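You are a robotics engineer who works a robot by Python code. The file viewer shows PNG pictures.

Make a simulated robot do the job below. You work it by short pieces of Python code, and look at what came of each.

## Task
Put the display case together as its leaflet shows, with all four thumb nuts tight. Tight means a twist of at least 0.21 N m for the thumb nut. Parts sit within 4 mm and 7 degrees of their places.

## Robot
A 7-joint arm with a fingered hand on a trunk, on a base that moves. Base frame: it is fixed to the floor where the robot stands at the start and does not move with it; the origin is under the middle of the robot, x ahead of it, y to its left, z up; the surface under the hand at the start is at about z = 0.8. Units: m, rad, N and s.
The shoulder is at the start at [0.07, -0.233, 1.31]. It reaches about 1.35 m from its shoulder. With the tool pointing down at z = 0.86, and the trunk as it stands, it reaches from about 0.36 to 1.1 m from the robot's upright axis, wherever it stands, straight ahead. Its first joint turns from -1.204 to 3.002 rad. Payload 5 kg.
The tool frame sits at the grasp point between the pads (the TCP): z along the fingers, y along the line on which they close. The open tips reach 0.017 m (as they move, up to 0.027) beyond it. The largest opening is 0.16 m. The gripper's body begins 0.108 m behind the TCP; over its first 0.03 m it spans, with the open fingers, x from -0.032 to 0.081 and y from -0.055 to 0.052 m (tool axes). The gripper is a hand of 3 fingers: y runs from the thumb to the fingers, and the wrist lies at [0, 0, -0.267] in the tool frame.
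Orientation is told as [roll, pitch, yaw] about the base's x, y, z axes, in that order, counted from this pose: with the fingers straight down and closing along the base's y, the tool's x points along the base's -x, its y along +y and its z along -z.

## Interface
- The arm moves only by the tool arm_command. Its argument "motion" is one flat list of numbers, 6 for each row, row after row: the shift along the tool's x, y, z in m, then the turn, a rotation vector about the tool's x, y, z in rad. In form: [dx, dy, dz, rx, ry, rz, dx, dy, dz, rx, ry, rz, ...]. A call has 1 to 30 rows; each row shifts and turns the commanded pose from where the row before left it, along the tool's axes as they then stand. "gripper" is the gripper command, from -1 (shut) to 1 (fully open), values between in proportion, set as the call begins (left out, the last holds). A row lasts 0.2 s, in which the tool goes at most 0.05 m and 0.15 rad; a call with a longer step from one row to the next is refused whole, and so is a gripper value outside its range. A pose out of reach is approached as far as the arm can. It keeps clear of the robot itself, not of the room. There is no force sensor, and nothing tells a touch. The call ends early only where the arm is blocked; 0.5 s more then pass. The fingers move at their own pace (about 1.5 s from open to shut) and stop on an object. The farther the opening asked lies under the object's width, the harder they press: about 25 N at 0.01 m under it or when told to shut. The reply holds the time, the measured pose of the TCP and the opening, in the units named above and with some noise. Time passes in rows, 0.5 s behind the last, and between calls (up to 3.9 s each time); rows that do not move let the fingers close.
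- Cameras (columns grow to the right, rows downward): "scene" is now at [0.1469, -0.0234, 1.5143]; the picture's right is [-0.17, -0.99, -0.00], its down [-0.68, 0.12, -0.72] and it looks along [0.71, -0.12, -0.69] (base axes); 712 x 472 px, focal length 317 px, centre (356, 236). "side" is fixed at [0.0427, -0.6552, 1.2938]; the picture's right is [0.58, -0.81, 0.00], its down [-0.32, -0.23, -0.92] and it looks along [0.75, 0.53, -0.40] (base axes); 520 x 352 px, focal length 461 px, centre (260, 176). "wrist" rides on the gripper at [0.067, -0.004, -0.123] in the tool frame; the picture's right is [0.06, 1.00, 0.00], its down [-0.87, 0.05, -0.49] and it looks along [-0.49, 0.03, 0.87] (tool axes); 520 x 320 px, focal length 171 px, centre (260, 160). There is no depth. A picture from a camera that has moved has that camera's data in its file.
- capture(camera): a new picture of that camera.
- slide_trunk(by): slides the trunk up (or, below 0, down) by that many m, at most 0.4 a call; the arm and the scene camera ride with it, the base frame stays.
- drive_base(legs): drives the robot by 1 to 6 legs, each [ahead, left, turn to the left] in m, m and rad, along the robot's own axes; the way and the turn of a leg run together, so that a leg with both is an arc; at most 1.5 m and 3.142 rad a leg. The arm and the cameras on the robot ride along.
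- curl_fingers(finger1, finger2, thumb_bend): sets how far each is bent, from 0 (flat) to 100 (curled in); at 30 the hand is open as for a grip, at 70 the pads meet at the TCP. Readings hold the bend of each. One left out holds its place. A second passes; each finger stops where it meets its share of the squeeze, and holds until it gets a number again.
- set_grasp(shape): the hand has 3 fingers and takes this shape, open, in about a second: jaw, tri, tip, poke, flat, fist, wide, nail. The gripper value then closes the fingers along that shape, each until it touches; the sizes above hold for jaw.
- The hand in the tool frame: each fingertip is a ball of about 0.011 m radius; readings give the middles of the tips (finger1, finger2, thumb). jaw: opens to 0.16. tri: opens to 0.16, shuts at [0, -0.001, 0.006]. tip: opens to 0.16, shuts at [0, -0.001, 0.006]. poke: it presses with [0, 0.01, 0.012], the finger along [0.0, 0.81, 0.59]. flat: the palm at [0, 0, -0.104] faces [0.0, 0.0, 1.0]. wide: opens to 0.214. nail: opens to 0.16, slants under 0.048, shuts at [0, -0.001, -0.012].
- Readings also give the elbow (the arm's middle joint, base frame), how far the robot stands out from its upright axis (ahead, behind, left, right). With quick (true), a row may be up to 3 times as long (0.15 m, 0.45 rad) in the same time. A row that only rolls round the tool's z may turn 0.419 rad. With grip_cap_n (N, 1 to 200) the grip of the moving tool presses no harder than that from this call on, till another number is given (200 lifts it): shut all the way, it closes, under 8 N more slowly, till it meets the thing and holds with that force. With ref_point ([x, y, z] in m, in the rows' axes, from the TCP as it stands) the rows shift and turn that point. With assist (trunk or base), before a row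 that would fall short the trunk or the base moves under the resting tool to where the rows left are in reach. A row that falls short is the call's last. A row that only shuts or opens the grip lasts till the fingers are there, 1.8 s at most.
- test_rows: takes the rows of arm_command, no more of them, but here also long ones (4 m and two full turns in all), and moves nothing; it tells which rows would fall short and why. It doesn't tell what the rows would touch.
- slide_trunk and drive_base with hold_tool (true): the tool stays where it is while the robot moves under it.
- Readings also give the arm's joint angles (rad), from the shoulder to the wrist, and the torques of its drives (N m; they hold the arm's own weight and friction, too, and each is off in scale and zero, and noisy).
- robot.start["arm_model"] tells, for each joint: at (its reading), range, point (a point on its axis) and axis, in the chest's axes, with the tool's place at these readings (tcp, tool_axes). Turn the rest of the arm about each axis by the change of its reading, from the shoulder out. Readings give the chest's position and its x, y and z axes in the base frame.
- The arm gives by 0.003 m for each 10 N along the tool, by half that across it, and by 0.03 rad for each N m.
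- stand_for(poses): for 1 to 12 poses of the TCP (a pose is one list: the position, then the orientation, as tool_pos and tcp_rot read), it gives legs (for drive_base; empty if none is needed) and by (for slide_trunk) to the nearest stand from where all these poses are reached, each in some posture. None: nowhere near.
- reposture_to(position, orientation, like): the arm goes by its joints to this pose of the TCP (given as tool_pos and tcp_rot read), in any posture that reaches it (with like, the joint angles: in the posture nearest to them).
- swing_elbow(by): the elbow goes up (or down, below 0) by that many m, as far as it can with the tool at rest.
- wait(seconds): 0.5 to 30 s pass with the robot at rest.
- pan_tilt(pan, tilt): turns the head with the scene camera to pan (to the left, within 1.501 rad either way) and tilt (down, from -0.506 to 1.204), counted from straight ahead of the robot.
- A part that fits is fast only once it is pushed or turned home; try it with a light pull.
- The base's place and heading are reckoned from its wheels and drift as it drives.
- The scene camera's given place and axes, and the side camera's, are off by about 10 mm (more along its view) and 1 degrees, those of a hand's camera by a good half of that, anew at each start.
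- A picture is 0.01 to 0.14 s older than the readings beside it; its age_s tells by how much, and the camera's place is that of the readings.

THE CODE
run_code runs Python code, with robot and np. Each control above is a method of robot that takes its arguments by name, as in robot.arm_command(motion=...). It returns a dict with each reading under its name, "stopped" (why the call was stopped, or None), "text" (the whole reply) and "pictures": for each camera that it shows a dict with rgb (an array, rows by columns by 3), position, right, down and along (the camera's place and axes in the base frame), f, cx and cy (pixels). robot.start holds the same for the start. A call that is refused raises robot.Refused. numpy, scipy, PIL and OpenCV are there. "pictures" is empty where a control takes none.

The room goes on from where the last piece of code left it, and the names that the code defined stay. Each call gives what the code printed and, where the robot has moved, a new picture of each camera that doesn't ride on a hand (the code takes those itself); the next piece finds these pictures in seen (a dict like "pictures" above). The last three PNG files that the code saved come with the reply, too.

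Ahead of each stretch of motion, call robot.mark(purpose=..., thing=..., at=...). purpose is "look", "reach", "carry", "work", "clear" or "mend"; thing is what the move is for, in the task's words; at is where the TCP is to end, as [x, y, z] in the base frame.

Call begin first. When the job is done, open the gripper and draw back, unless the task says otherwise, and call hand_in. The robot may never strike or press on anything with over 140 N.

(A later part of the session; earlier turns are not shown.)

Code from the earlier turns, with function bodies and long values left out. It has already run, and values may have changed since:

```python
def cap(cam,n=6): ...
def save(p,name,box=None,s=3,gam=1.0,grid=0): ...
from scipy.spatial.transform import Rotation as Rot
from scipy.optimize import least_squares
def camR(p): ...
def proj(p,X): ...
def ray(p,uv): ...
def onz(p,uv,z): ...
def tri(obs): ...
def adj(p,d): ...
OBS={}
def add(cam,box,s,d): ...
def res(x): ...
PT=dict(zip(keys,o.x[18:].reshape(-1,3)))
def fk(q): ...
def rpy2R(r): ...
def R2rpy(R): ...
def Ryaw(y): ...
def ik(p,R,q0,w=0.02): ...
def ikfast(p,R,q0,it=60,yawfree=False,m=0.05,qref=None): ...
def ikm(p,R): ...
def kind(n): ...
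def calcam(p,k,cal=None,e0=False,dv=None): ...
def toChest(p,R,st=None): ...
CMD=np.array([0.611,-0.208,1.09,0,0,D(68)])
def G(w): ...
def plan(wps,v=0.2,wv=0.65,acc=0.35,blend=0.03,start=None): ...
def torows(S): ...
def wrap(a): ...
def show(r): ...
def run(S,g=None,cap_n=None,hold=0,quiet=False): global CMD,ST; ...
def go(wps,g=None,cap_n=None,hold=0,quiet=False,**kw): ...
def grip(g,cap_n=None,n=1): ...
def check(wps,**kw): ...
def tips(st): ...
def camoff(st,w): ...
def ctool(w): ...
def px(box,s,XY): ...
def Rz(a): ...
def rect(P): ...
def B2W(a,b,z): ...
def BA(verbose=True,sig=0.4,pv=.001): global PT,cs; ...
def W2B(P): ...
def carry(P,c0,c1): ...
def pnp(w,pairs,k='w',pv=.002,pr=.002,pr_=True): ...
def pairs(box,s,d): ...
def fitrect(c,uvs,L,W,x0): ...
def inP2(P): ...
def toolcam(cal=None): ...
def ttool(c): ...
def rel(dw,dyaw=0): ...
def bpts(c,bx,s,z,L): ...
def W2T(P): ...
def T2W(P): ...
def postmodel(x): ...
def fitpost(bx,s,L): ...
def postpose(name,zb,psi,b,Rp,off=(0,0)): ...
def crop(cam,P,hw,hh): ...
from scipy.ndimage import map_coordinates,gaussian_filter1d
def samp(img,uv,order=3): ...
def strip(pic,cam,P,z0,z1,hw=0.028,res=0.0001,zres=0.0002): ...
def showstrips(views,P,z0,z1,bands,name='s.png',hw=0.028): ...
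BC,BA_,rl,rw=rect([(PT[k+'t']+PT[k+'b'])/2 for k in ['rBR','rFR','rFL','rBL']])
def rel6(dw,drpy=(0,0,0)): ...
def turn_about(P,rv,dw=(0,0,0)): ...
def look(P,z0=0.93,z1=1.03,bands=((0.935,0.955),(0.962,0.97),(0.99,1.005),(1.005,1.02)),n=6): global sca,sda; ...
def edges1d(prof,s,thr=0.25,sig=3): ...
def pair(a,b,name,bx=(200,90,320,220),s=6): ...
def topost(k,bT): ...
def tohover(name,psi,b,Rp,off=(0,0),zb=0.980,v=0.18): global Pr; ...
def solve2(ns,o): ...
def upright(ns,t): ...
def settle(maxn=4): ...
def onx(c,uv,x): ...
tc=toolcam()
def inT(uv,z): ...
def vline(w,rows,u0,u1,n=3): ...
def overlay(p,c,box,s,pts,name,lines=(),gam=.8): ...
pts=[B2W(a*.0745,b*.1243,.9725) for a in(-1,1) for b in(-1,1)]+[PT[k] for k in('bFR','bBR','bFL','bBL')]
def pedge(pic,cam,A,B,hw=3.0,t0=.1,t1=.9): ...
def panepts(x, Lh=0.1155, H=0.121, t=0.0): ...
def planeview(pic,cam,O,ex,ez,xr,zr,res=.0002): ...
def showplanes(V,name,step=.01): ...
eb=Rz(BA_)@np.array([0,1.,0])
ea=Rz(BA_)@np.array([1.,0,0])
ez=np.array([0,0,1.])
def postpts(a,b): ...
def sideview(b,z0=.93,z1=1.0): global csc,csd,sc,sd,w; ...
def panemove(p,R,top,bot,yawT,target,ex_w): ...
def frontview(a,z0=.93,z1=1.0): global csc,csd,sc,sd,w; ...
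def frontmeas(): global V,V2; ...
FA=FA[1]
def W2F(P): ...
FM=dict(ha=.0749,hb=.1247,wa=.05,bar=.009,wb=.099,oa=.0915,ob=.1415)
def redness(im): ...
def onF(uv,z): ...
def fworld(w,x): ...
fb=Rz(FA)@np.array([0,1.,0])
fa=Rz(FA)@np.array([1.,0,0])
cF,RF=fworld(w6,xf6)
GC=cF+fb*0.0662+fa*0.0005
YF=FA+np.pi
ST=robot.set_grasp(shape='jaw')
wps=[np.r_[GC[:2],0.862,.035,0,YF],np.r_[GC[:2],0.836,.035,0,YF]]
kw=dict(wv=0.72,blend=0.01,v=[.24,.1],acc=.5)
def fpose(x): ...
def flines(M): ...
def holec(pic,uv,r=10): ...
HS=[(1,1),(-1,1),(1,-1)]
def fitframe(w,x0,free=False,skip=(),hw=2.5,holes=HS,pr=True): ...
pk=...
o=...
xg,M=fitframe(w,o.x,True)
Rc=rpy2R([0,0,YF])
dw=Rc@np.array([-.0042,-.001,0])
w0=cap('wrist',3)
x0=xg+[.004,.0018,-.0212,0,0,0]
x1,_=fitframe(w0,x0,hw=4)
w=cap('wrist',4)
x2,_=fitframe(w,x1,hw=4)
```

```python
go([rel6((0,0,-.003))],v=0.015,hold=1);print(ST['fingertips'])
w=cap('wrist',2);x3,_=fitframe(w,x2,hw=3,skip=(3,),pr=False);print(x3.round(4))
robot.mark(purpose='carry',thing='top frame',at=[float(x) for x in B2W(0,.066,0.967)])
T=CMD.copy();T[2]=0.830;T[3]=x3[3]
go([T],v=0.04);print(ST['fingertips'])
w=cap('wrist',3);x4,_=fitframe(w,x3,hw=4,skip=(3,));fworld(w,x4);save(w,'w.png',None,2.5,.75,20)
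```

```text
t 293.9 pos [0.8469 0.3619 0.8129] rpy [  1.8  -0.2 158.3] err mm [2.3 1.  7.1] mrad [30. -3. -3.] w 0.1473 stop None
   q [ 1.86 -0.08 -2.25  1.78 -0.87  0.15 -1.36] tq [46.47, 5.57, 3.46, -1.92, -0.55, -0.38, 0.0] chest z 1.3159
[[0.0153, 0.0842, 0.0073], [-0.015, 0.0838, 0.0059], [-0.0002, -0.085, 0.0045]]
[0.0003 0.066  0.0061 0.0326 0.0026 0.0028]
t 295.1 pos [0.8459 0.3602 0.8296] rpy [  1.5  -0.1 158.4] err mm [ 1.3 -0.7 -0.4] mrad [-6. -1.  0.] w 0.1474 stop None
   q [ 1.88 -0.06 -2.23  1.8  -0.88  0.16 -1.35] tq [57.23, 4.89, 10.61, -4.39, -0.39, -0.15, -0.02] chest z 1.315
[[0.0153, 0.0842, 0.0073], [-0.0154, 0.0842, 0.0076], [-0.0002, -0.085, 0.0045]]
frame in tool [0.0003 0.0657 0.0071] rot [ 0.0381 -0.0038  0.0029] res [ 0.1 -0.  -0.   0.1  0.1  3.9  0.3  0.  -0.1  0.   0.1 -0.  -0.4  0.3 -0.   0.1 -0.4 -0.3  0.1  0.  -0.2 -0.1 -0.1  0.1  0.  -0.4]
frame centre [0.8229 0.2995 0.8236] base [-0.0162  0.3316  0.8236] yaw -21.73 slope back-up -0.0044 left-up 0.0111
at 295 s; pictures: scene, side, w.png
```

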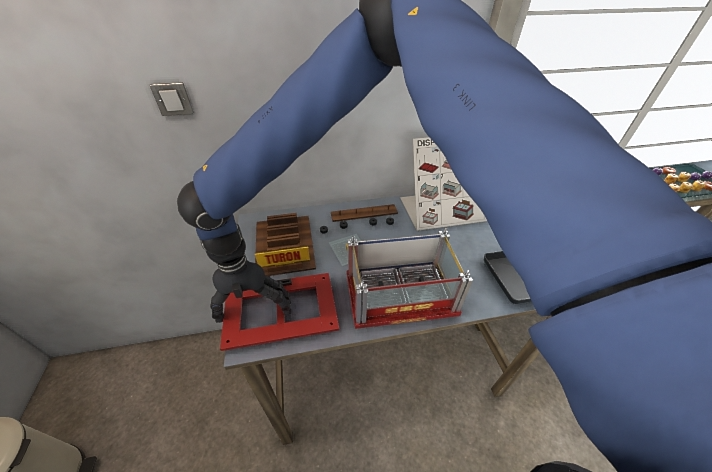

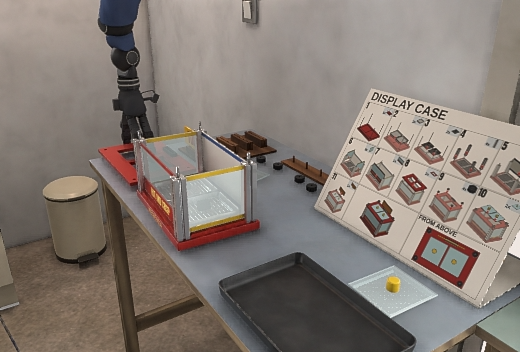

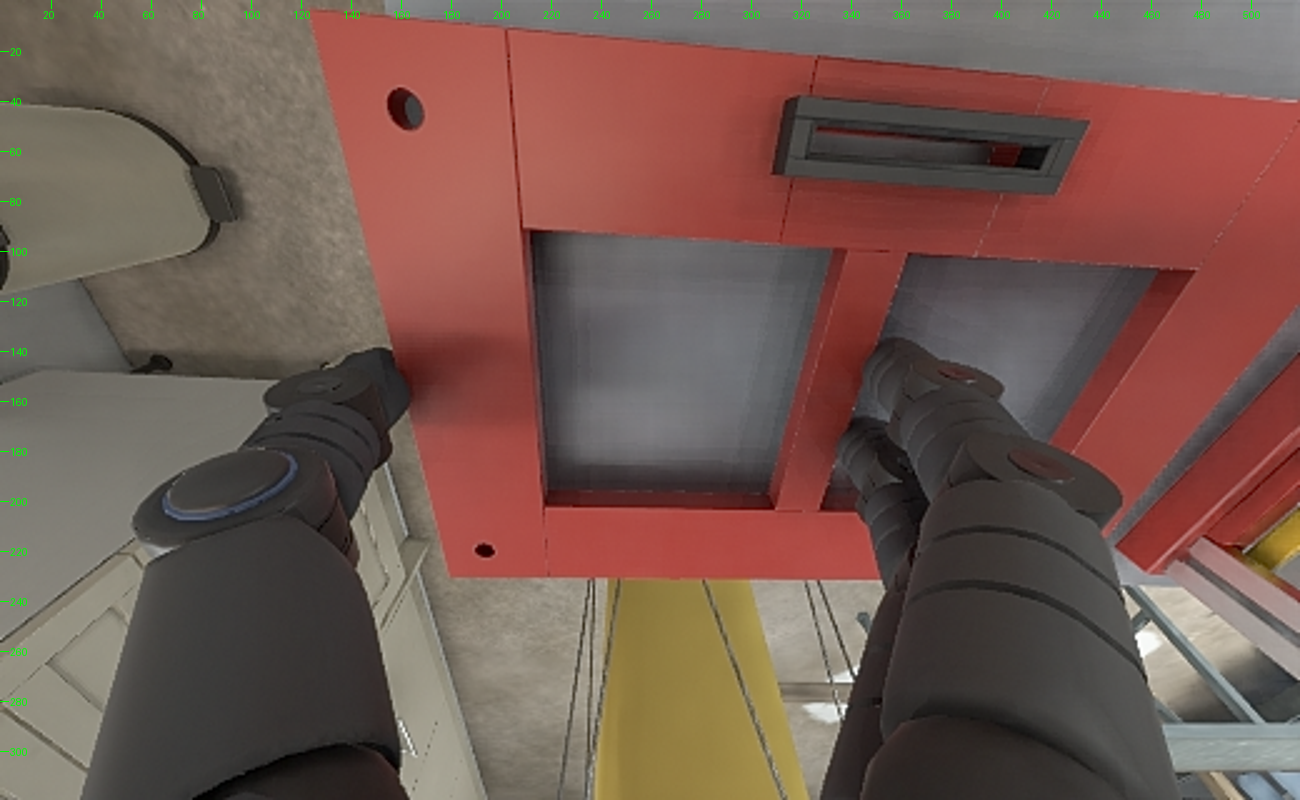

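```python
t4=ST['t']
go([rel6((0,0,.015),(0.008,0,0))],v=0.04);print(ST['fingertips'])
w=cap('wrist',3);x5,_=fitframe(w,x4,hw=3,skip=(3,));fworld(w,x5);print(ST['t']-t4,(x5-x4).round(4))
```

```text
t 296.2 pos [0.8475 0.3613 0.8448] rpy [  2.4  -0.2 158.4] err mm [ 2.9  0.4 -0.2] mrad [ 1. -3.  0.] w 0.1474 stop None
   q [ 1.9  -0.07 -2.22  1.8  -0.89  0.19 -1.35] tq [58.67, 6.42, 11.35, -4.03, -0.55, -0.06, 0.09] chest z 1.315
[[0.0153, 0.0842, 0.0073], [-0.0154, 0.0842, 0.0076], [-0.0002, -0.085, 0.0045]]
frame in tool [0.0003 0.0658 0.0071] rot [ 0.0393 -0.0028  0.0029] res [ 0.  -0.1  0.1  0.1 -1.3  3.   0.4  0.1 -0.   0.   0.2  0.  -0.4  0.1 -0.1  0.  -0.4 -0.3  0.   0.1 -0.2 -0.  -0.   0.1  0.1 -0.3]
frame centre [0.8246 0.2995 0.839 ] base [-0.0148  0.3323  0.839 ] yaw -21.79 slope back-up -0.006 left-up -0.0003
1.099999999999966 [-0.      0.0001  0.      0.0012  0.001   0.    ]
at 296 s; pictures: scene, side
```

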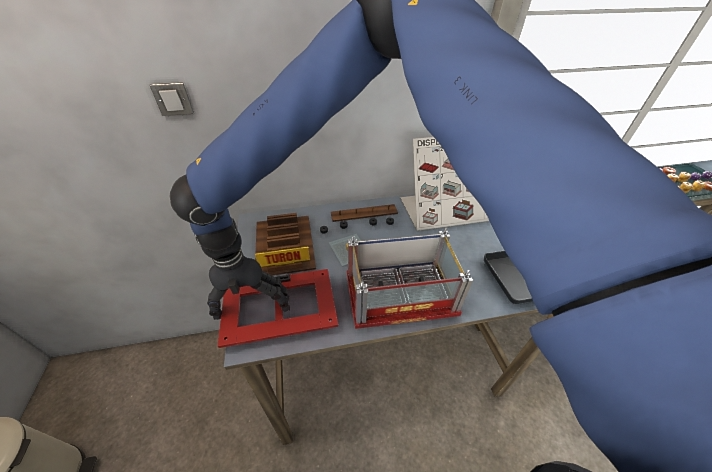

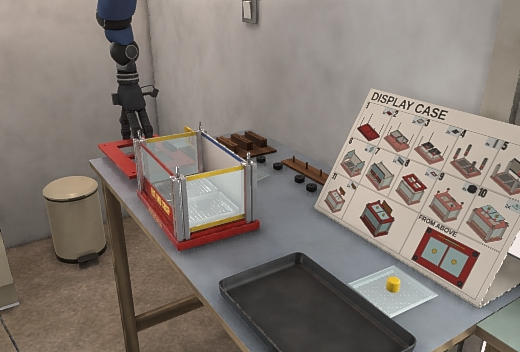

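```python
scR=cap('scene',4);sdR=cap('side',4)
def framemove(cF,RF,target,yaw=None):
    Rt=Rz(BA_ if yaw is None else yaw);rv=Rot.from_matrix(Rt@RF.T).as_rotvec();return rv,target-cF
cF,RF=fworld(w,x5);p,R=ttool(calcam(w,'w'))
rv,dw=framemove(cF,RF,B2W(0,0,.990))
T=turn_about(CMD[:3]+(cF-p),rv,dw);print(T,np.degrees(T[3:]),W2B(T[:3]))
T0=CMD.copy();T0[2]=1.018;T1=T.copy();T1[2]=1.016
wps=[T0,T1,T];kw=dict(v=[.2,.22,.06],blend=[.035,.012,0],acc=.4);check(wps,**kw)
go(wps,**kw);print(ST['fingertips'])
w=cap('wrist',3);sc=cap('scene',4);sd=cap('side',4);csc=calcam(sc,'sc');csd=calcam(sd,'sd')
x6,_=fitframe(w,x5,hw=3,skip=(3,));cF,RF=fworld(w,x6);save(w,'w.png',None,2.5,.75,20)
def fmodel(cF,RF):
    F=lambda a,b,z=0:cF+RF@np.array([a,b,z]);oa,ob,wa,wb,bar=[FM[k] for k in('oa','ob','wa','wb','bar')]
    L=[[F(oa,ob),F(oa,-ob),F(-oa,-ob),F(-oa,ob),F(oa,ob)],[F(oa,-ob,-.01),F(-oa,-ob,-.01),F(-oa,ob,-.01)]]+[[F(wa,s*bar),F(wa,s*wb),F(-wa,s*wb),F(-wa,s*bar),F(wa,s*bar)] for s in(-1,1)]
    return [F(i*FM['ha'],j*FM['hb']) for i in(-1,1) for j in(-1,1)],L
hp,L=fmodel(cF,RF)
overlay(sc,csc,(335,205,495,335),8,hp+pts,'a.png',L);overlay(sd,csd,(120,105,280,215),8,hp+pts,'b.png',L)
```

```text
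frame centre [0.8246 0.2995 0.839 ] base [-0.0148  0.3323  0.839 ] yaw -21.79 slope back-up -0.006 left-up -0.0003
[0.7195 0.0526 0.996  0.0403 0.006  2.7027] [  2.31     0.3428 154.8521] [-0.004   0.0642  0.996 ]
15 rows; every row is in reach
t 300.3 pos [0.722  0.0523 0.993 ] rpy [  2.4   0.4 155.2] err mm [ 2.5 -0.3 -3. ] mrad [2. 1. 5.] w 0.1479 stop None
   q [ 2.1   0.6  -2.18  2.15 -1.14  0.19 -1.65] tq [51.19, -6.57, 11.77, -5.05, -0.63, -0.22, 0.01] chest z 1.3133
[[0.0153, 0.0842, 0.0073], [-0.0154, 0.0842, 0.0076], [-0.0002, -0.085, 0.0045]]
frame in tool [0.0003 0.0661 0.0075] rot [ 0.0447 -0.0049  0.0032] res [ 1.9  1.8 -0.5 -0.6 -0.6  0.5 -2.3 -1.9  0.  -0.   0.4  0.1 -0.4  0.2 -0.2  0.  -0.3 -0.  -0.   0.2 -0.3  0.3  0.2  0.2  0.9  0. ]
frame centre [ 0.6949 -0.0092  0.9878] base [ 0.0002 -0.0022  0.9878] yaw -25.0 slope back-up 0.0029 left-up 0.0026
at 300 s; pictures: scene, side, w.png, a.png, b.png
```

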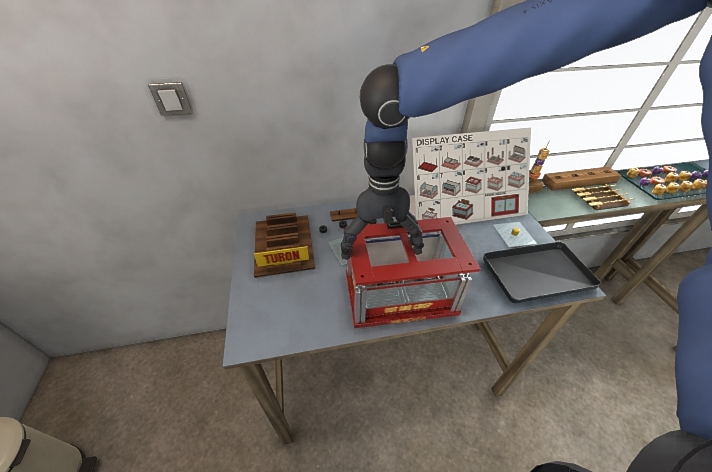

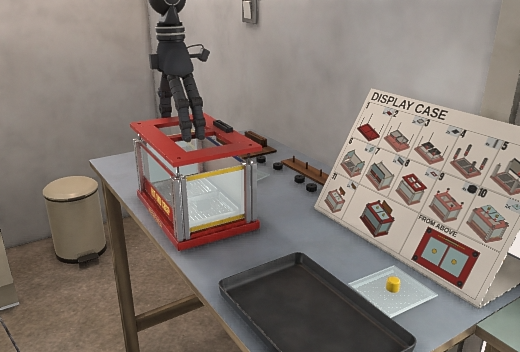

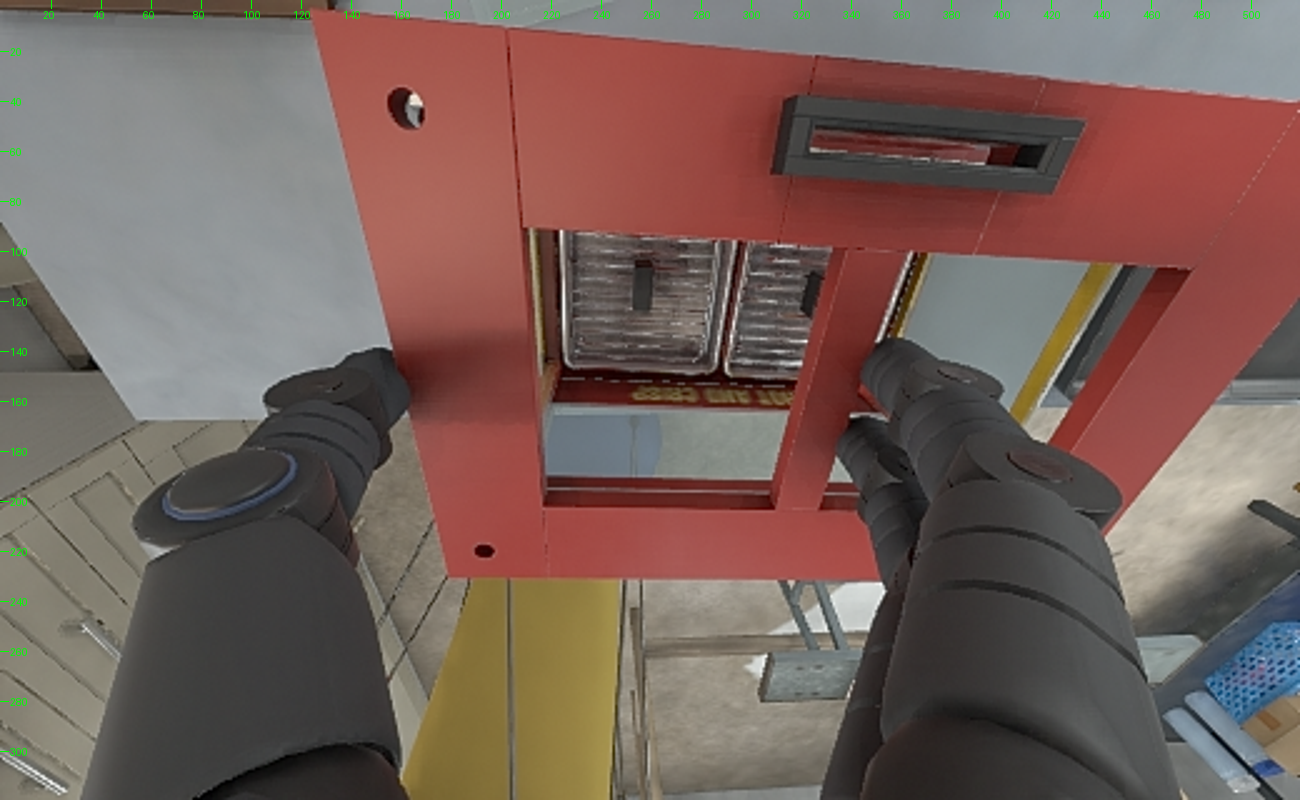

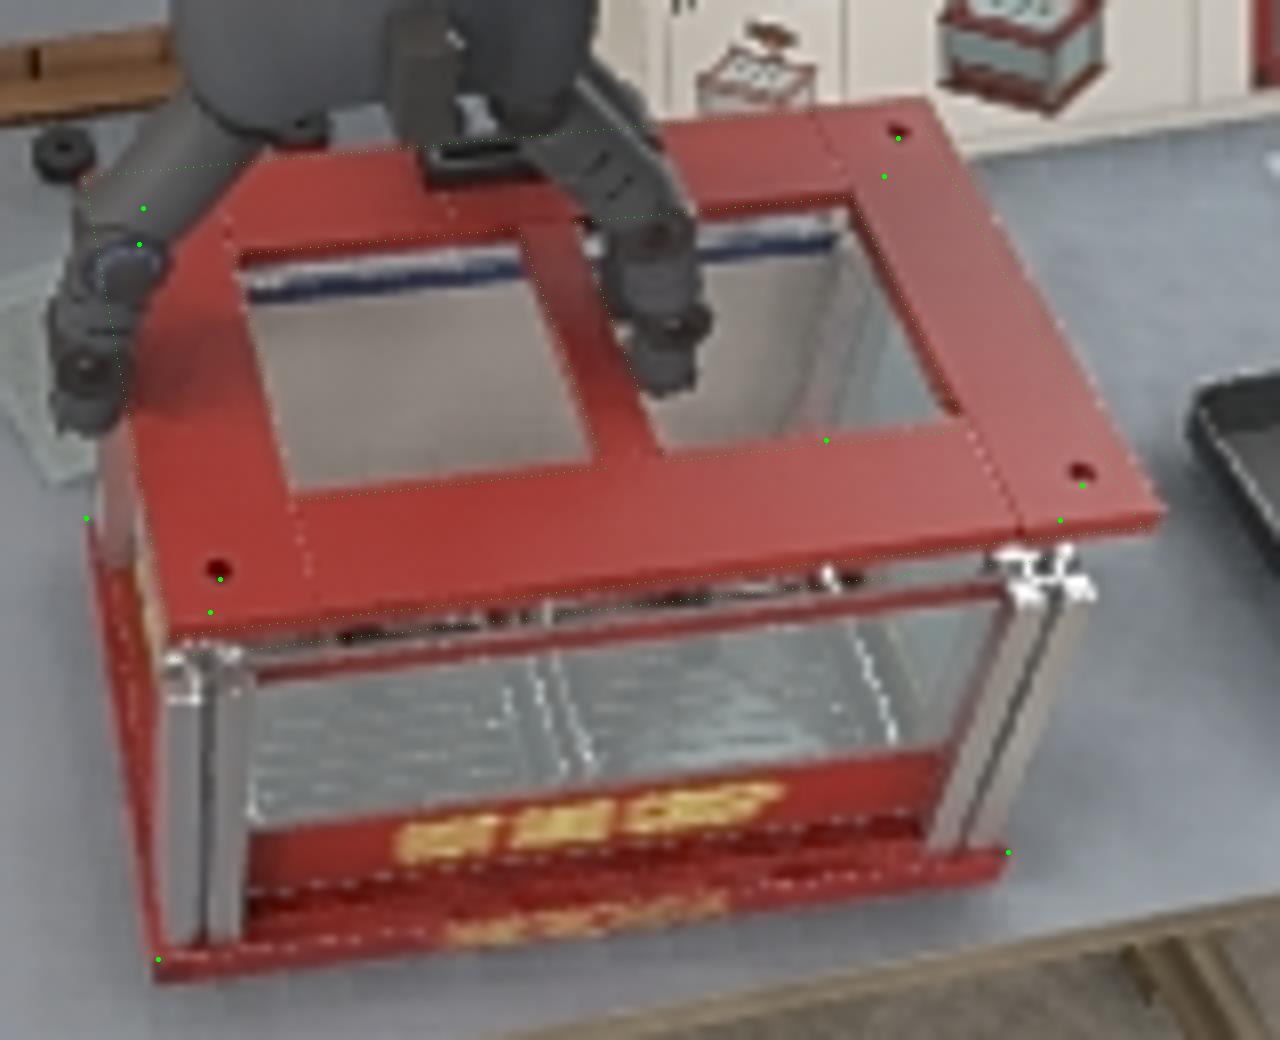

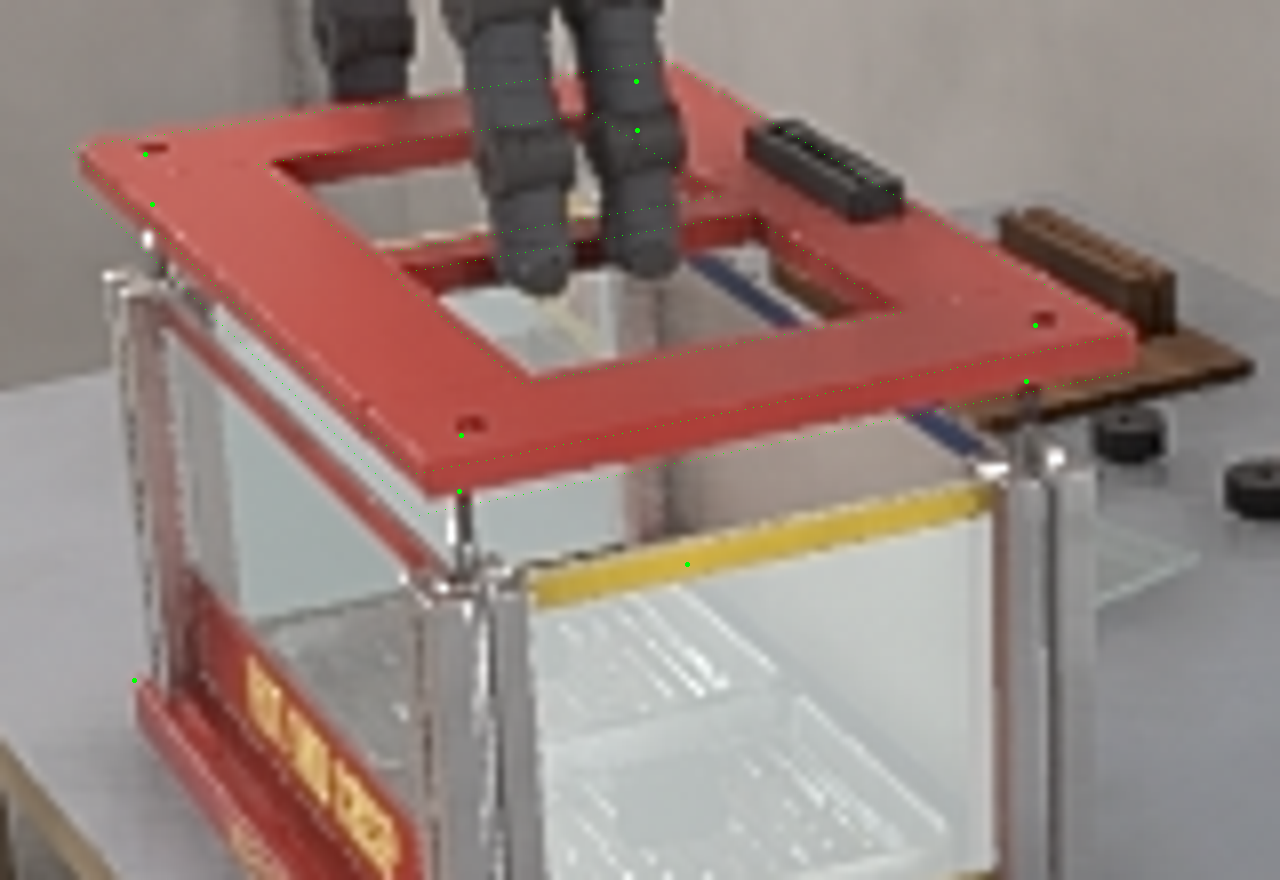

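```python
def blob(pic,uv,r=4):
    uv=np.array(uv,float)
    for it in range(3):
        g=np.arange(-r,r+.01,.25);X,Y=np.meshgrid(g,g);a=samp(pic['rgb'],np.stack([uv[0]+X,uv[1]+Y],-1),1)[...,0]
        ring=(np.hypot(X,Y)>r-1)&(np.hypot(X,Y)<r);hi=np.median(a[ring]);m=np.clip(hi-a-.25*(hi-a[np.hypot(X,Y)<r-1].min()),0,None)*(np.hypot(X,Y)<r-.8)
        uv=uv+np.array([(m*X).sum(),(m*Y).sum()])/m.sum()
    return uv
def edgeobs(pic,cam,A,B,hw=2.0,chan=None):
    a=proj(cam,A);b=proj(cam,B);d=(b-a)/np.linalg.norm(b-a);n=np.array([-d[1],d[0]])
    s=np.arange(-hw-1,hw+1,.05);tt=np.linspace(0,1,40);uv=a+(b-a)*tt[:,None,None]+s[None,:,None]*n
    pf=samp(pic['rgb'],uv,1).mean(0);g=np.linalg.norm(gaussian_filter1d(pf,12,axis=0,order=1),axis=1)*(np.abs(s)<hw);return (a+b)/2+s[g.argmax()]*n
def shift2(p1,p2,box):
    a=p1['rgb'][box[1]:box[3],box[0]:box[2]];Y,X=np.mgrid[box[1]:box[3],box[0]:box[2]]
    a=a-a.mean((0,1))
    def f(x):
        b=samp(p2['rgb'][box[1]-8:box[3]+8,box[0]-8:box[2]+8],np.stack([X+.5+x[0]-box[0]+8,Y+.5+x[1]-box[1]+8],-1));b=b-b.mean((0,1));return (b*x[2]-a).ravel()
    return least_squares(f,[0,0,1.],diff_step=None,x_scale=1,jac='3-point',max_nfev=10).x[:2]
def slotoff(pic,cam):
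    out=[]
    for b in(.1243,-.1243):
        im,s,z=planeview(pic,cam,B2W(-.0865,b,0),-eb,ez,(-.008,.008),(.87,.935));pf=gaussian_filter1d(im.mean((0,2)),4);out.append(s[pf.argmin()]*1e3)
    return np.round(out,1)
print('slot offsets right mm: ref',slotoff(scR,calcam(scR,'sc')),'now',slotoff(sc,csc))
cR=calcam(scR,'sc');P_=B2W(-.09,0,.82);print('img shift',shift2(scR,sc,(352,314,462,330)),'pred',proj(csc,P_)-proj(cR,P_))
def extfit(sc,csc,sd,csd,cF,RF):
    x=np.r_[cF,Rot.from_matrix(RF).as_rotvec()];oa,ob,wa,wb,bar,ha,hb=[FM[k] for k in('oa','ob','wa','wb','bar','ha','hb')]
    E=[(0,(oa,-ob+.005,0),(oa,-.06,0)),(0,(oa-.01,-ob,0),(0,-ob,0)),(0,(0,-ob,0),(-oa+.01,-ob,0)),(0,(-wa,wb-.005,0),(-wa,bar+.005,0)),(0,(-wa,-wb+.01,0),(-wa,-bar-.005,0)),(0,(wa-.01,wb,0),(-wa+.005,wb,0)),
       (1,(-oa+.005,ob,0),(-.03,ob,0)),(1,(oa,-ob+.005,0),(oa,-.1,0)),(1,(-.05,-ob,-.01),(.03,-ob,-.01)),(1,(-wa,-wb+.005,0),(-wa,-bar-.02,0)),(1,(-wa,wb-.02,0),(-wa,bar+.025,0)),(1,(-wa+.005,-wb,0),(.02,-wb,0))]
    V=[(sc,csc),(sd,csd)];Hh=[(-1,1),(-1,-1),(1,-1)]
    for it in range(3):
        F=lambda x,q:x[:3]+Rot.from_rotvec(x[3:]).apply(np.array(q,float))
        eo=[edgeobs(*V[v],F(x,A),F(x,B)) for v,A,B in E]
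        ho=[(v,h,blob(V[v][0],proj(V[v][1],F(x,(h[0]*ha,h[1]*hb,0))),4 if v==0 else 3.3)) for v in(0,1) for h in Hh]
        def res(y):
            r=[]
            for (v,A,B),uv in zip(E,eo):
                a=proj(V[v][1],F(y,A));b=proj(V[v][1],F(y,B));d=(b-a)/np.linalg.norm(b-a);r.append((uv-a)@np.array([-d[1],d[0]]))
            for v,h,uv in ho: r+=list(uv-proj(V[v][1],F(y,(h[0]*ha,h[1]*hb,0))))
            return np.array(r)/.2
        o=least_squares(res,x,x_scale=.001,loss='soft_l1');x=o.x
    R_=Rot.from_rotvec(x[3:]).as_matrix();print('res',(o.fun*.2).round(1))
    print('centre',(W2B(x[:3])*1e3).round(1),'yaw mrad',round((np.arctan2(R_[1,0],R_[0,0])-BA_)*1e3,1),'back-up',R_[2,0].round(4),'left-up',R_[2,1].round(4))
    return x[:3],R_
cE,RE=extfit(sc,csc,sd,csd,cF+ea*.002+ez*.001,RF)
cdR=calcam(sdR,'sd')
for nm,(a,b) in dict(FR=(-1,-1),BR=(1,-1),FL=(-1,1),BL=(1,1)).items():
    im,s,z,n=strip(sdR,cdR,B2W(a*.0745,b*.1243,0),.958,.969,.008);print(nm,edges1d(im.mean(0),s))
```

```text
slot offsets right mm: ref [-1.4  0.6] now [-1.6  0.4]
img shift [-0.8828 -0.5105] pred [-0.7318 -0.5277]
res [-0.3  0.   0.1  0.1 -0.1  0.2  0.1  0.2 -0.3 -0.4 -0.2  0.2  0.  -0.   0.  -0.1  0.4  0.1 -0.  -0.9  0.2  0.   0.  -0. ]
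centre [  2.5  -1.9 989.1] yaw mrad 8.5 back-up -0.0067 left-up -0.0002
FR -3.4(+12) -1.1(-15) 1.1(+4)
BR -2.9(+12) -0.5(-7) 3.6(-6)
FL -3.4(+11) -0.7(-8) 3.3(-5) 5.9(+5)
BL -5.4(+1) -2.2(-4) 2.7(+3)
at 300 s; pictures: none, as the robot has not moved
```

```python
p,R=ttool(calcam(w,'w'));Pc=CMD[:3]+(cF-p)
T=turn_about(Pc,ez*(-.0072)-eb*0.003,-ea*.0022+eb*.0022-ez*.0045)
go([T],v=0.02)
def framemeas():
    global w,sc,sd,csc,csd,x6,cF,RF,cE,RE
    w=cap('wrist',3);sc=cap('scene',4);sd=cap('side',4);csc=calcam(sc,'sc');csd=calcam(sd,'sd')
    x6,_=fitframe(w,x6,hw=1.5,skip=(0,3));cF,RF=fworld(w,x6);print('slots',slotoff(sc,csc))
    cE,RE=extfit(sc,csc,sd,csd,cF+ea*.002+ez*.001,RF)
    A=dict(w);A['rgb']=np.concatenate([w['rgb'][28:58,147:177],w['rgb'][204:234,179:209]],1);save(A,'w.png',None,18,.7)
    hp,L=fmodel(cE,RE);overlay(sd,csd,(120,105,280,195),8,[],'b.png',L)
framemeas()
```

```text
t 301.6 pos [0.7206 0.0538 0.9905] rpy [  2.1   0.2 154.6] err mm [ 1.8 -1.5 -1. ] mrad [-4. -5.  3.] w 0.1479 stop None
   q [ 2.09  0.6  -2.17  2.15 -1.14  0.18 -1.64] tq [51.95, -5.58, 12.55, -4.17, -0.37, -0.26, -0.14] chest z 1.3133
frame in tool [0.0005 0.066  0.0074] rot [ 0.0425 -0.009   0.0024] res [-0.1 -0.3 -0.8 -1.1  0.7 -1.5  0.   0.1  0.3  0.2 -0.2  0.5 -0.1  0.  -0.4 -0.2 -0.   0.1 -0.3  0.1  0.1  0.1  0.8  0. ]
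frame centre [ 0.6934 -0.0059  0.9837] base [-0.0026  0.0002  0.9837] yaw -25.43 slope back-up -0.0027 left-up 0.0065
slots [-1.6  0.4]
res [-0.1  0.   0.2 -0.8 -0.1  0.4  0.2  0.3 -0.3 -0.3 -0.   0.2 -0.1  0.   0.2 -0.2  0.3  0.  -0.1 -1.2  0.1  0.   0.   0.1]
centre [ -0.3   0.3 985.1] yaw mrad -2.7 back-up -0.0089 left-up 0.0047
at 302 s; pictures: scene, side, w.png, b.png
```

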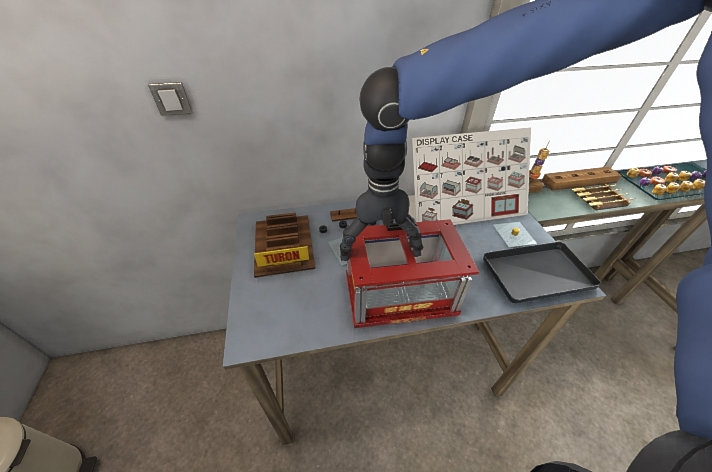

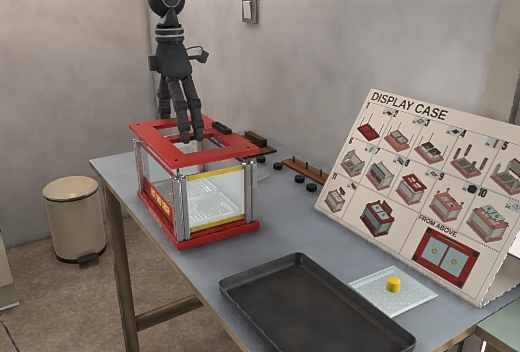

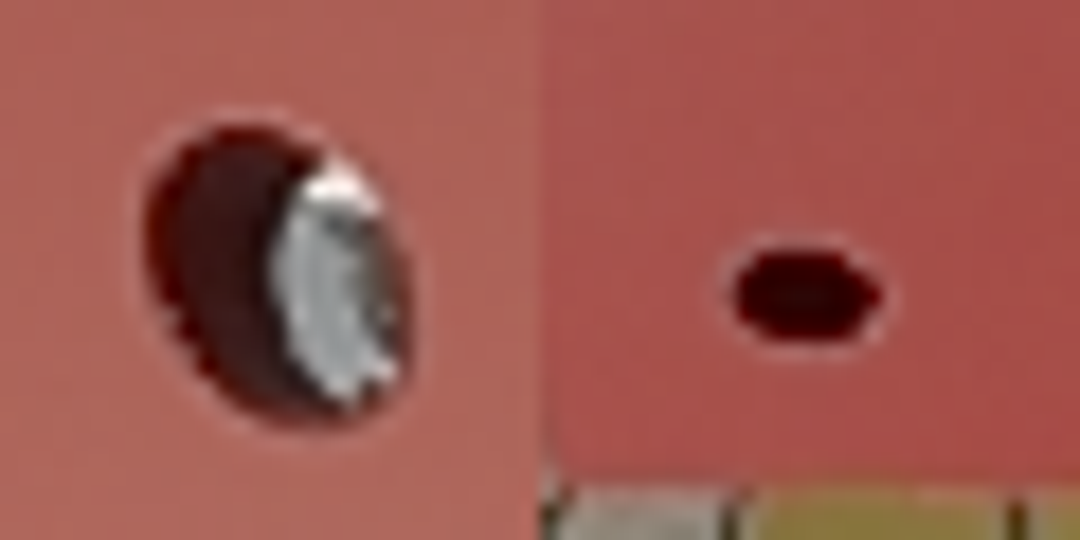

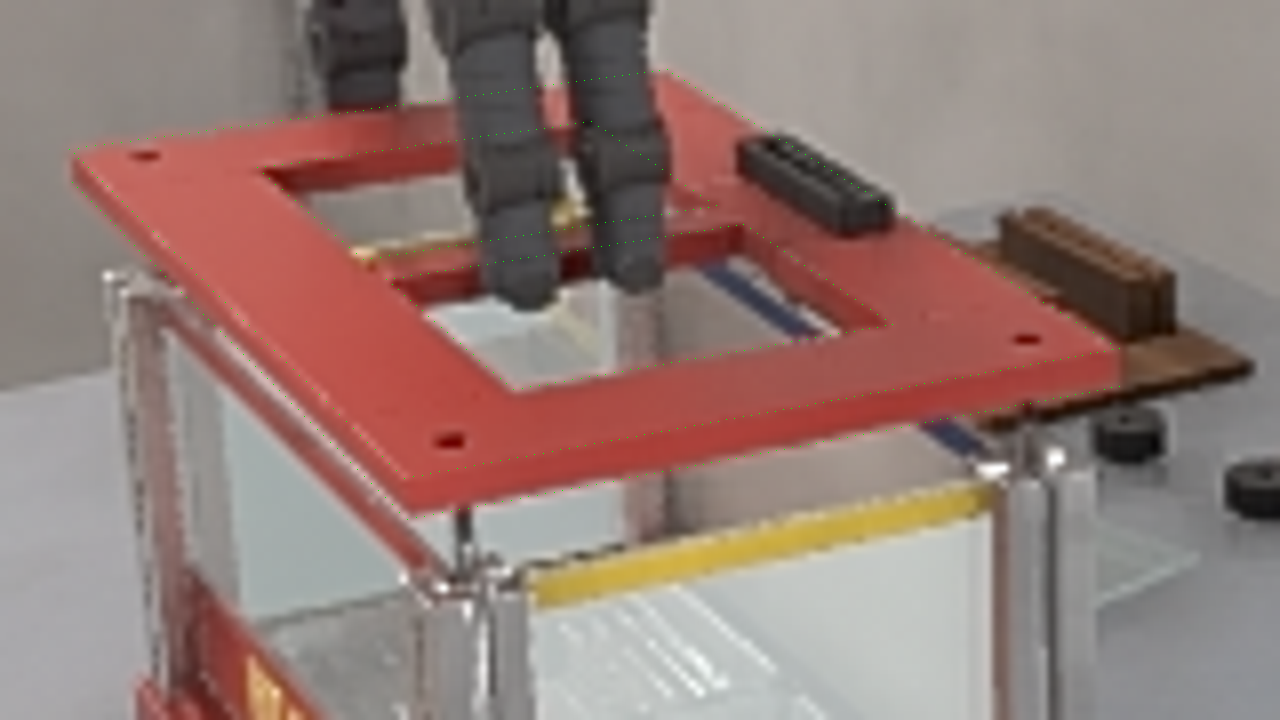

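```python
p,R=ttool(calcam(w,'w'));Pc=CMD[:3]+(cF-p)
T=turn_about(Pc,ez*(.0015)-eb*0.003,ea*.0001+eb*.0002-ez*.009)
go([T],v=0.012)
framemeas()
```

```text
t 302.9 pos [0.721  0.0531 0.9811] rpy [  2.3   0.6 154.5] err mm [ 2.1 -2.4 -1.4] mrad [-0. -1.  0.] w 0.1479 stop None
   q [ 2.08  0.6  -2.18  2.15 -1.14  0.16 -1.63] tq [52.26, -5.51, 12.11, -3.95, -0.46, -0.29, 0.09] chest z 1.3132
frame in tool [0.0006 0.0658 0.0074] rot [ 0.0403 -0.0113  0.0016] res [-0.2 -0.3 -1.2  0.1  0.5 -1.5 -0.1  0.   0.2  0.1 -0.2  0.6 -0.1 -0.  -0.5 -0.3  0.   0.1 -0.3  0.1  0.1  0.1  0.4 -0.1]
frame centre [ 0.6935 -0.0074  0.9745] base [-0.0018 -0.0011  0.9745] yaw -25.42 slope back-up 0.0032 left-up -0.0009
slots [-1.4  0.6]
res [-0.4  0.1  0.2 -1.1  0.8  0.5  0.2  0.1 -0.3 -0.5 -0.   0.3 -0.  -0.   0.7 -0.2  1.   0.1 -0.3 -0.1  0.1  0.1  0.  -0.1]
centre [ -0.1  -0.1 976.2] yaw mrad -0.8 back-up -0.0056 left-up -0.0009
at 303 s; pictures: scene, side, w.png, b.png
```

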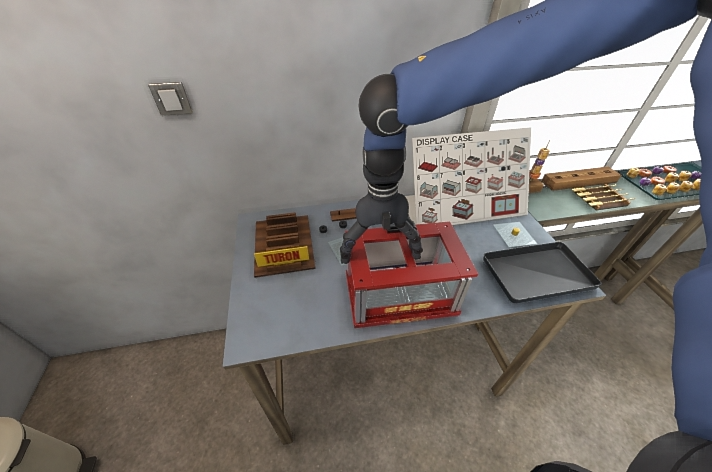

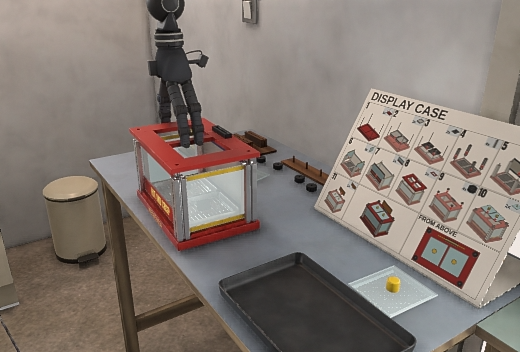

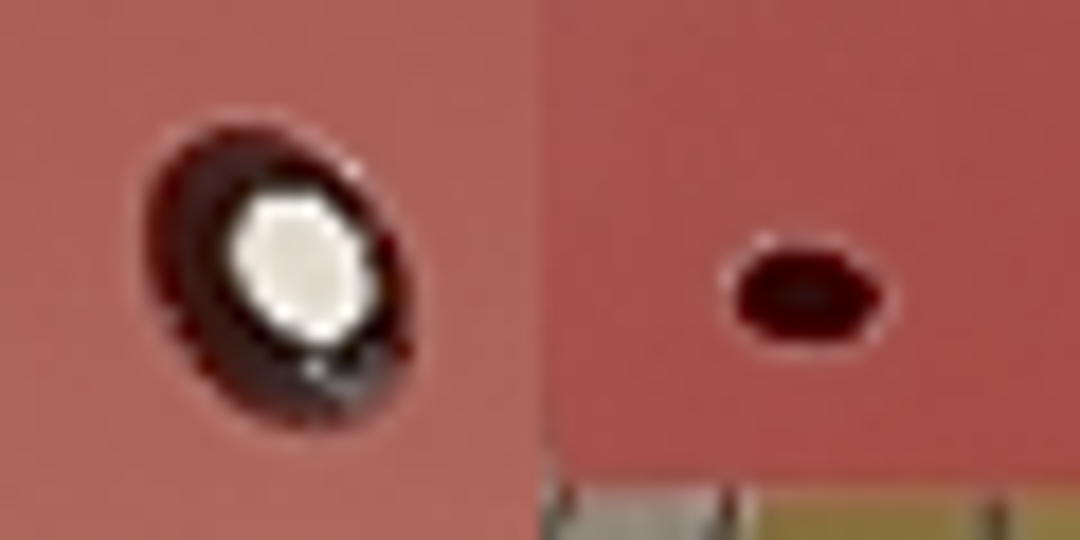

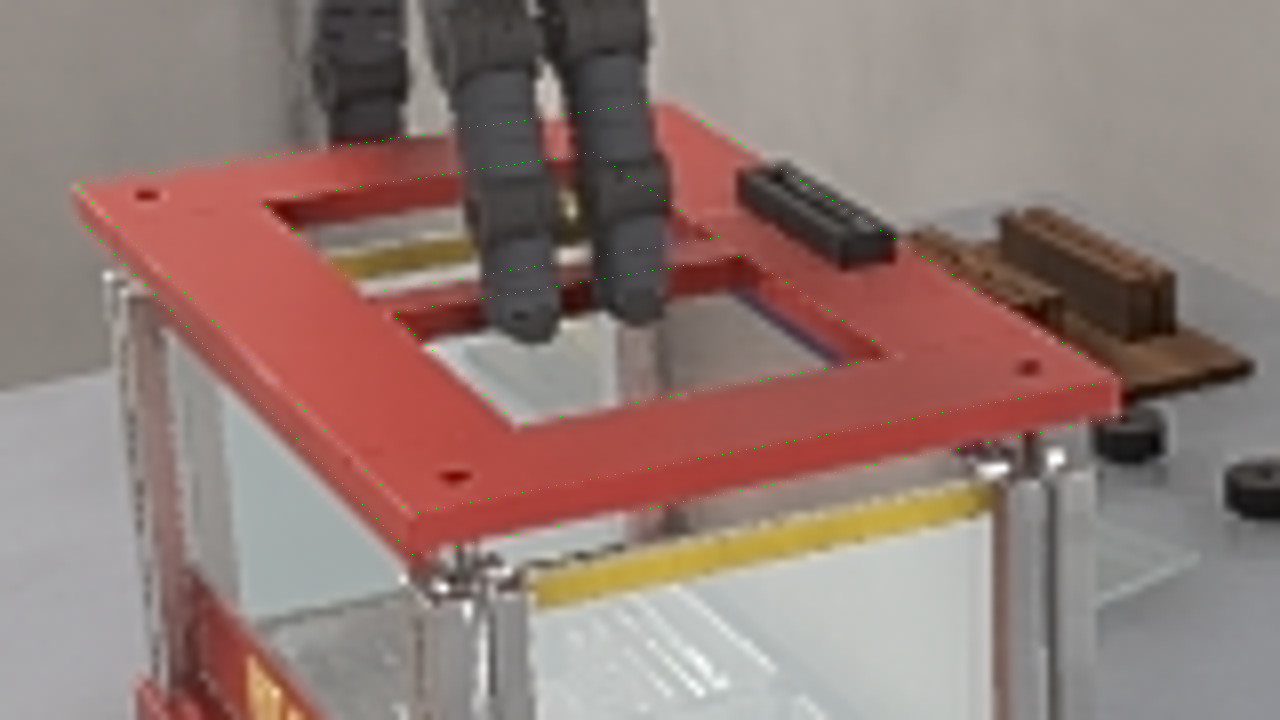

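```python
go([rel((0,0,-.0165))],v=0.025)
framemeas();wT=w
save(w,'a.png',None,2.5,.75,20)
```

```text
t 303.9 pos [0.7198 0.0554 0.9654] rpy [  2.2   0.6 154.6] err mm [ 0.9 -0.1 -0.6] mrad [-1. -1.  2.] w 0.1479 stop None
   q [ 2.05  0.59 -2.18  2.15 -1.13  0.14 -1.63] tq [52.5, -4.55, 11.96, -3.46, -0.44, -0.19, -0.06] chest z 1.3133
frame in tool [0.0006 0.0657 0.0071] rot [ 0.0416 -0.0124  0.0025] res [-0.1 -0.2 -1.2  0.1  0.2  0.1 -0.1 -0.   0.6  0.4 -0.   0.7 -0.3 -0.3 -0.8 -0.6 -0.1 -0.  -0.2 -0.2  1.8  1.9  0.1 -3.3]
frame centre [ 0.6945 -0.006   0.9608] base [-0.0015  0.0005  0.9608] yaw -25.51 slope back-up -0.0008 left-up 0.002
slots [-1.6  0.2]
res [-0.2  0.   0.2  0.   1.   0.5 -0.   0.2  1.8 -0.4  0.3  0.1 -0.   0.2  0.6  0.   1.2  0.5  0.8 -2.4  0.6 -2.1 -0.  -1.2]
centre [ -0.3   1.  959.8] yaw mrad 1.4 back-up -0.0052 left-up -0.0016
at 304 s; pictures: scene, side, w.png, b.png, a.png
```

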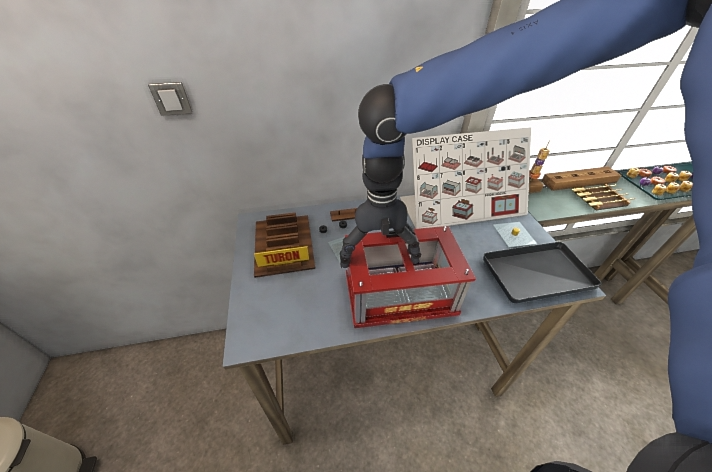

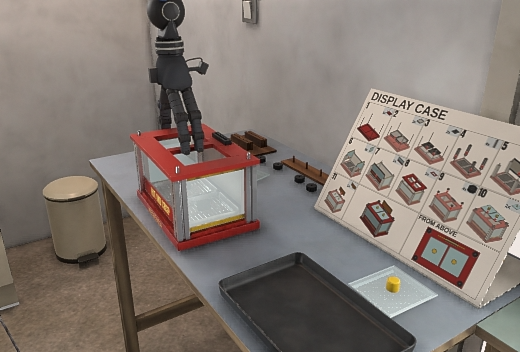

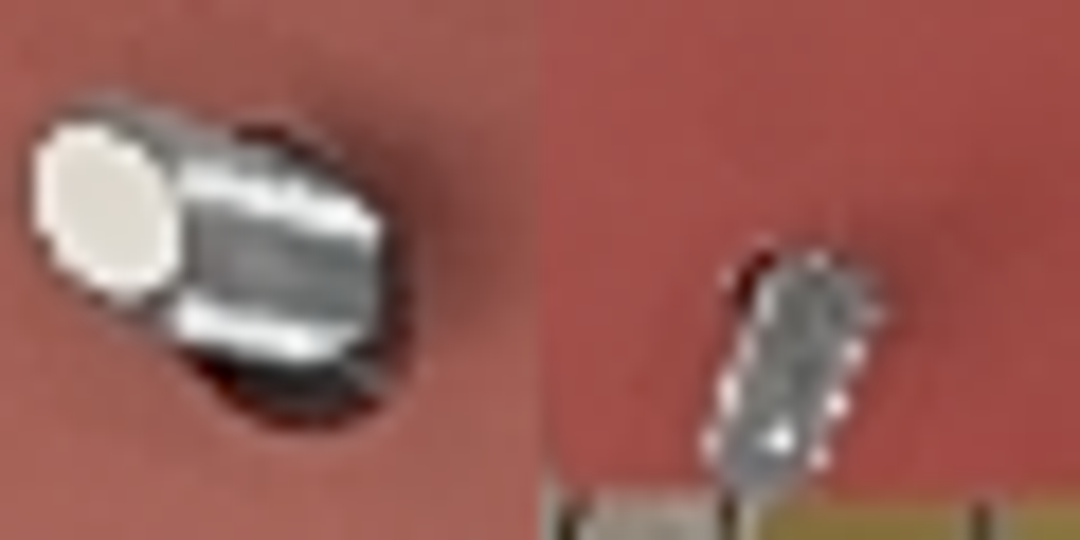

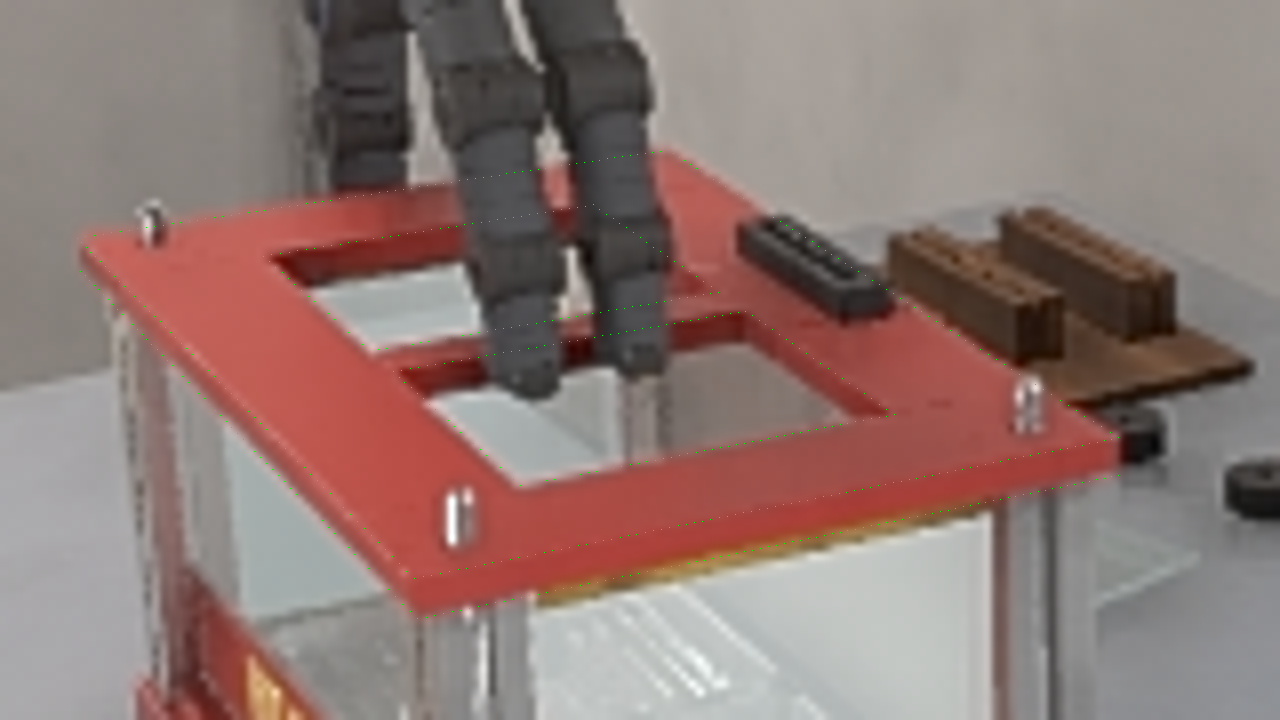

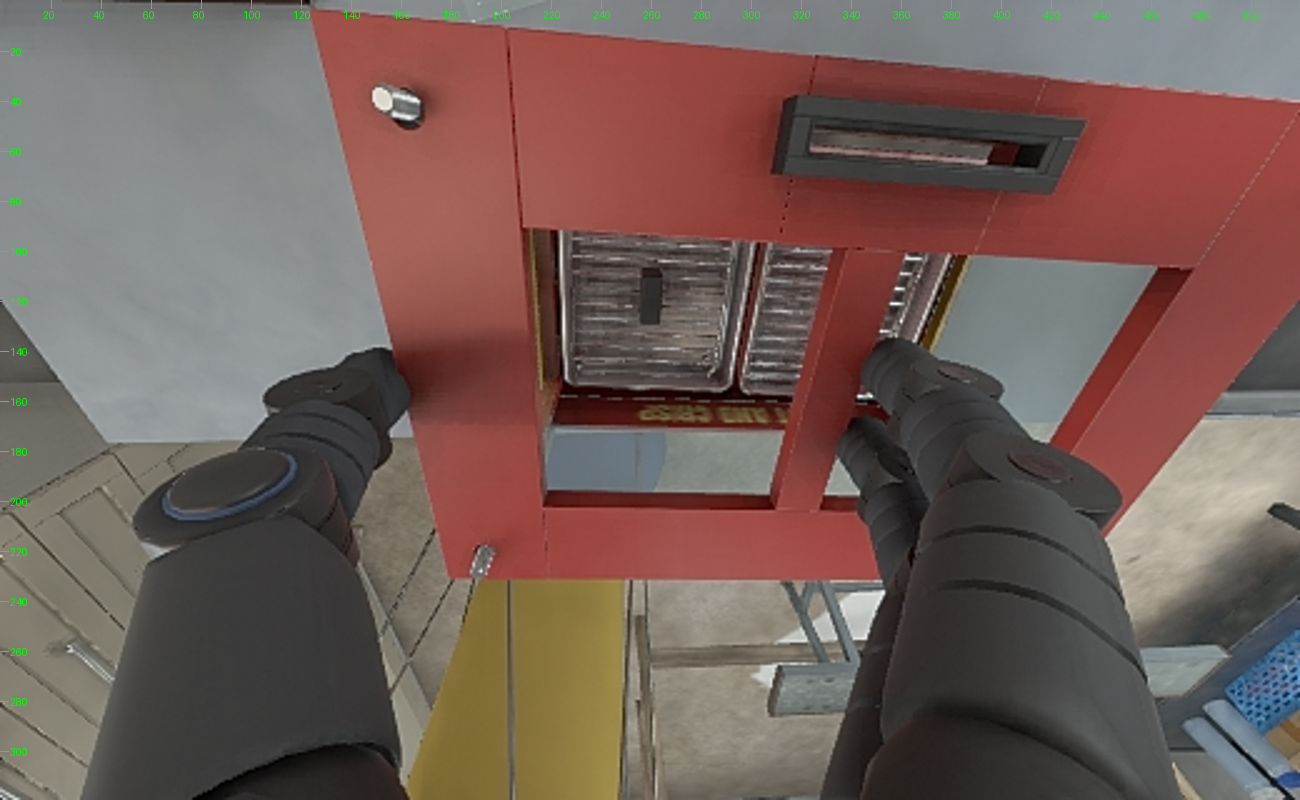

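```python
for k in('n1','n2','n3','n4','kL','p1','p2','p3','p4'): print(k,W2T(PT[k]).round(4),list(OBS[k].keys()))
save(sdR,'b.png',(250,140,340,205),13,.7,10)
save(scR,'a.png',(310,195,420,240),11,.7,10)
names=list(OBS['n2'].keys());print(names)
```

```text
n1 [0.9453 0.4295 0.8154] ['sd0', 'sc0', 'sc1', 'w2', 'w16']
n2 [0.9553 0.3601 0.8156] ['sd0', 'sc0', 'sc1', 'w2', 'w16']
n3 [0.9534 0.2568 0.8152] ['sd0', 'sc0', 'sc1', 'w1', 'w6', 'w7']
n4 [0.9451 0.198  0.8155] ['sd0', 'sc0', 'sc1', 'w1', 'w6', 'w7', 'w15']
kL [0.8411 0.3605 0.8269] ['sd0', 'sc0', 'w2', 'w6', 'w10', 'w16']
p1 [1.0121 0.3656 0.9372] ['sd0', 'sc0', 'sc1', 'w16']
p2 [1.0144 0.3049 0.9365] ['sd0', 'sc0', 'sc1']
p3 [1.0141 0.2454 0.9366] ['sd0', 'sc0', 'sc1', 'w1', 'w15']
p4 [1.014  0.1855 0.9366] ['sc1', 'w1', 'sc0', 'w15']
['sd0', 'sc0', 'sc1', 'w2', 'w16']
at 304 s; pictures: b.png, a.png
```

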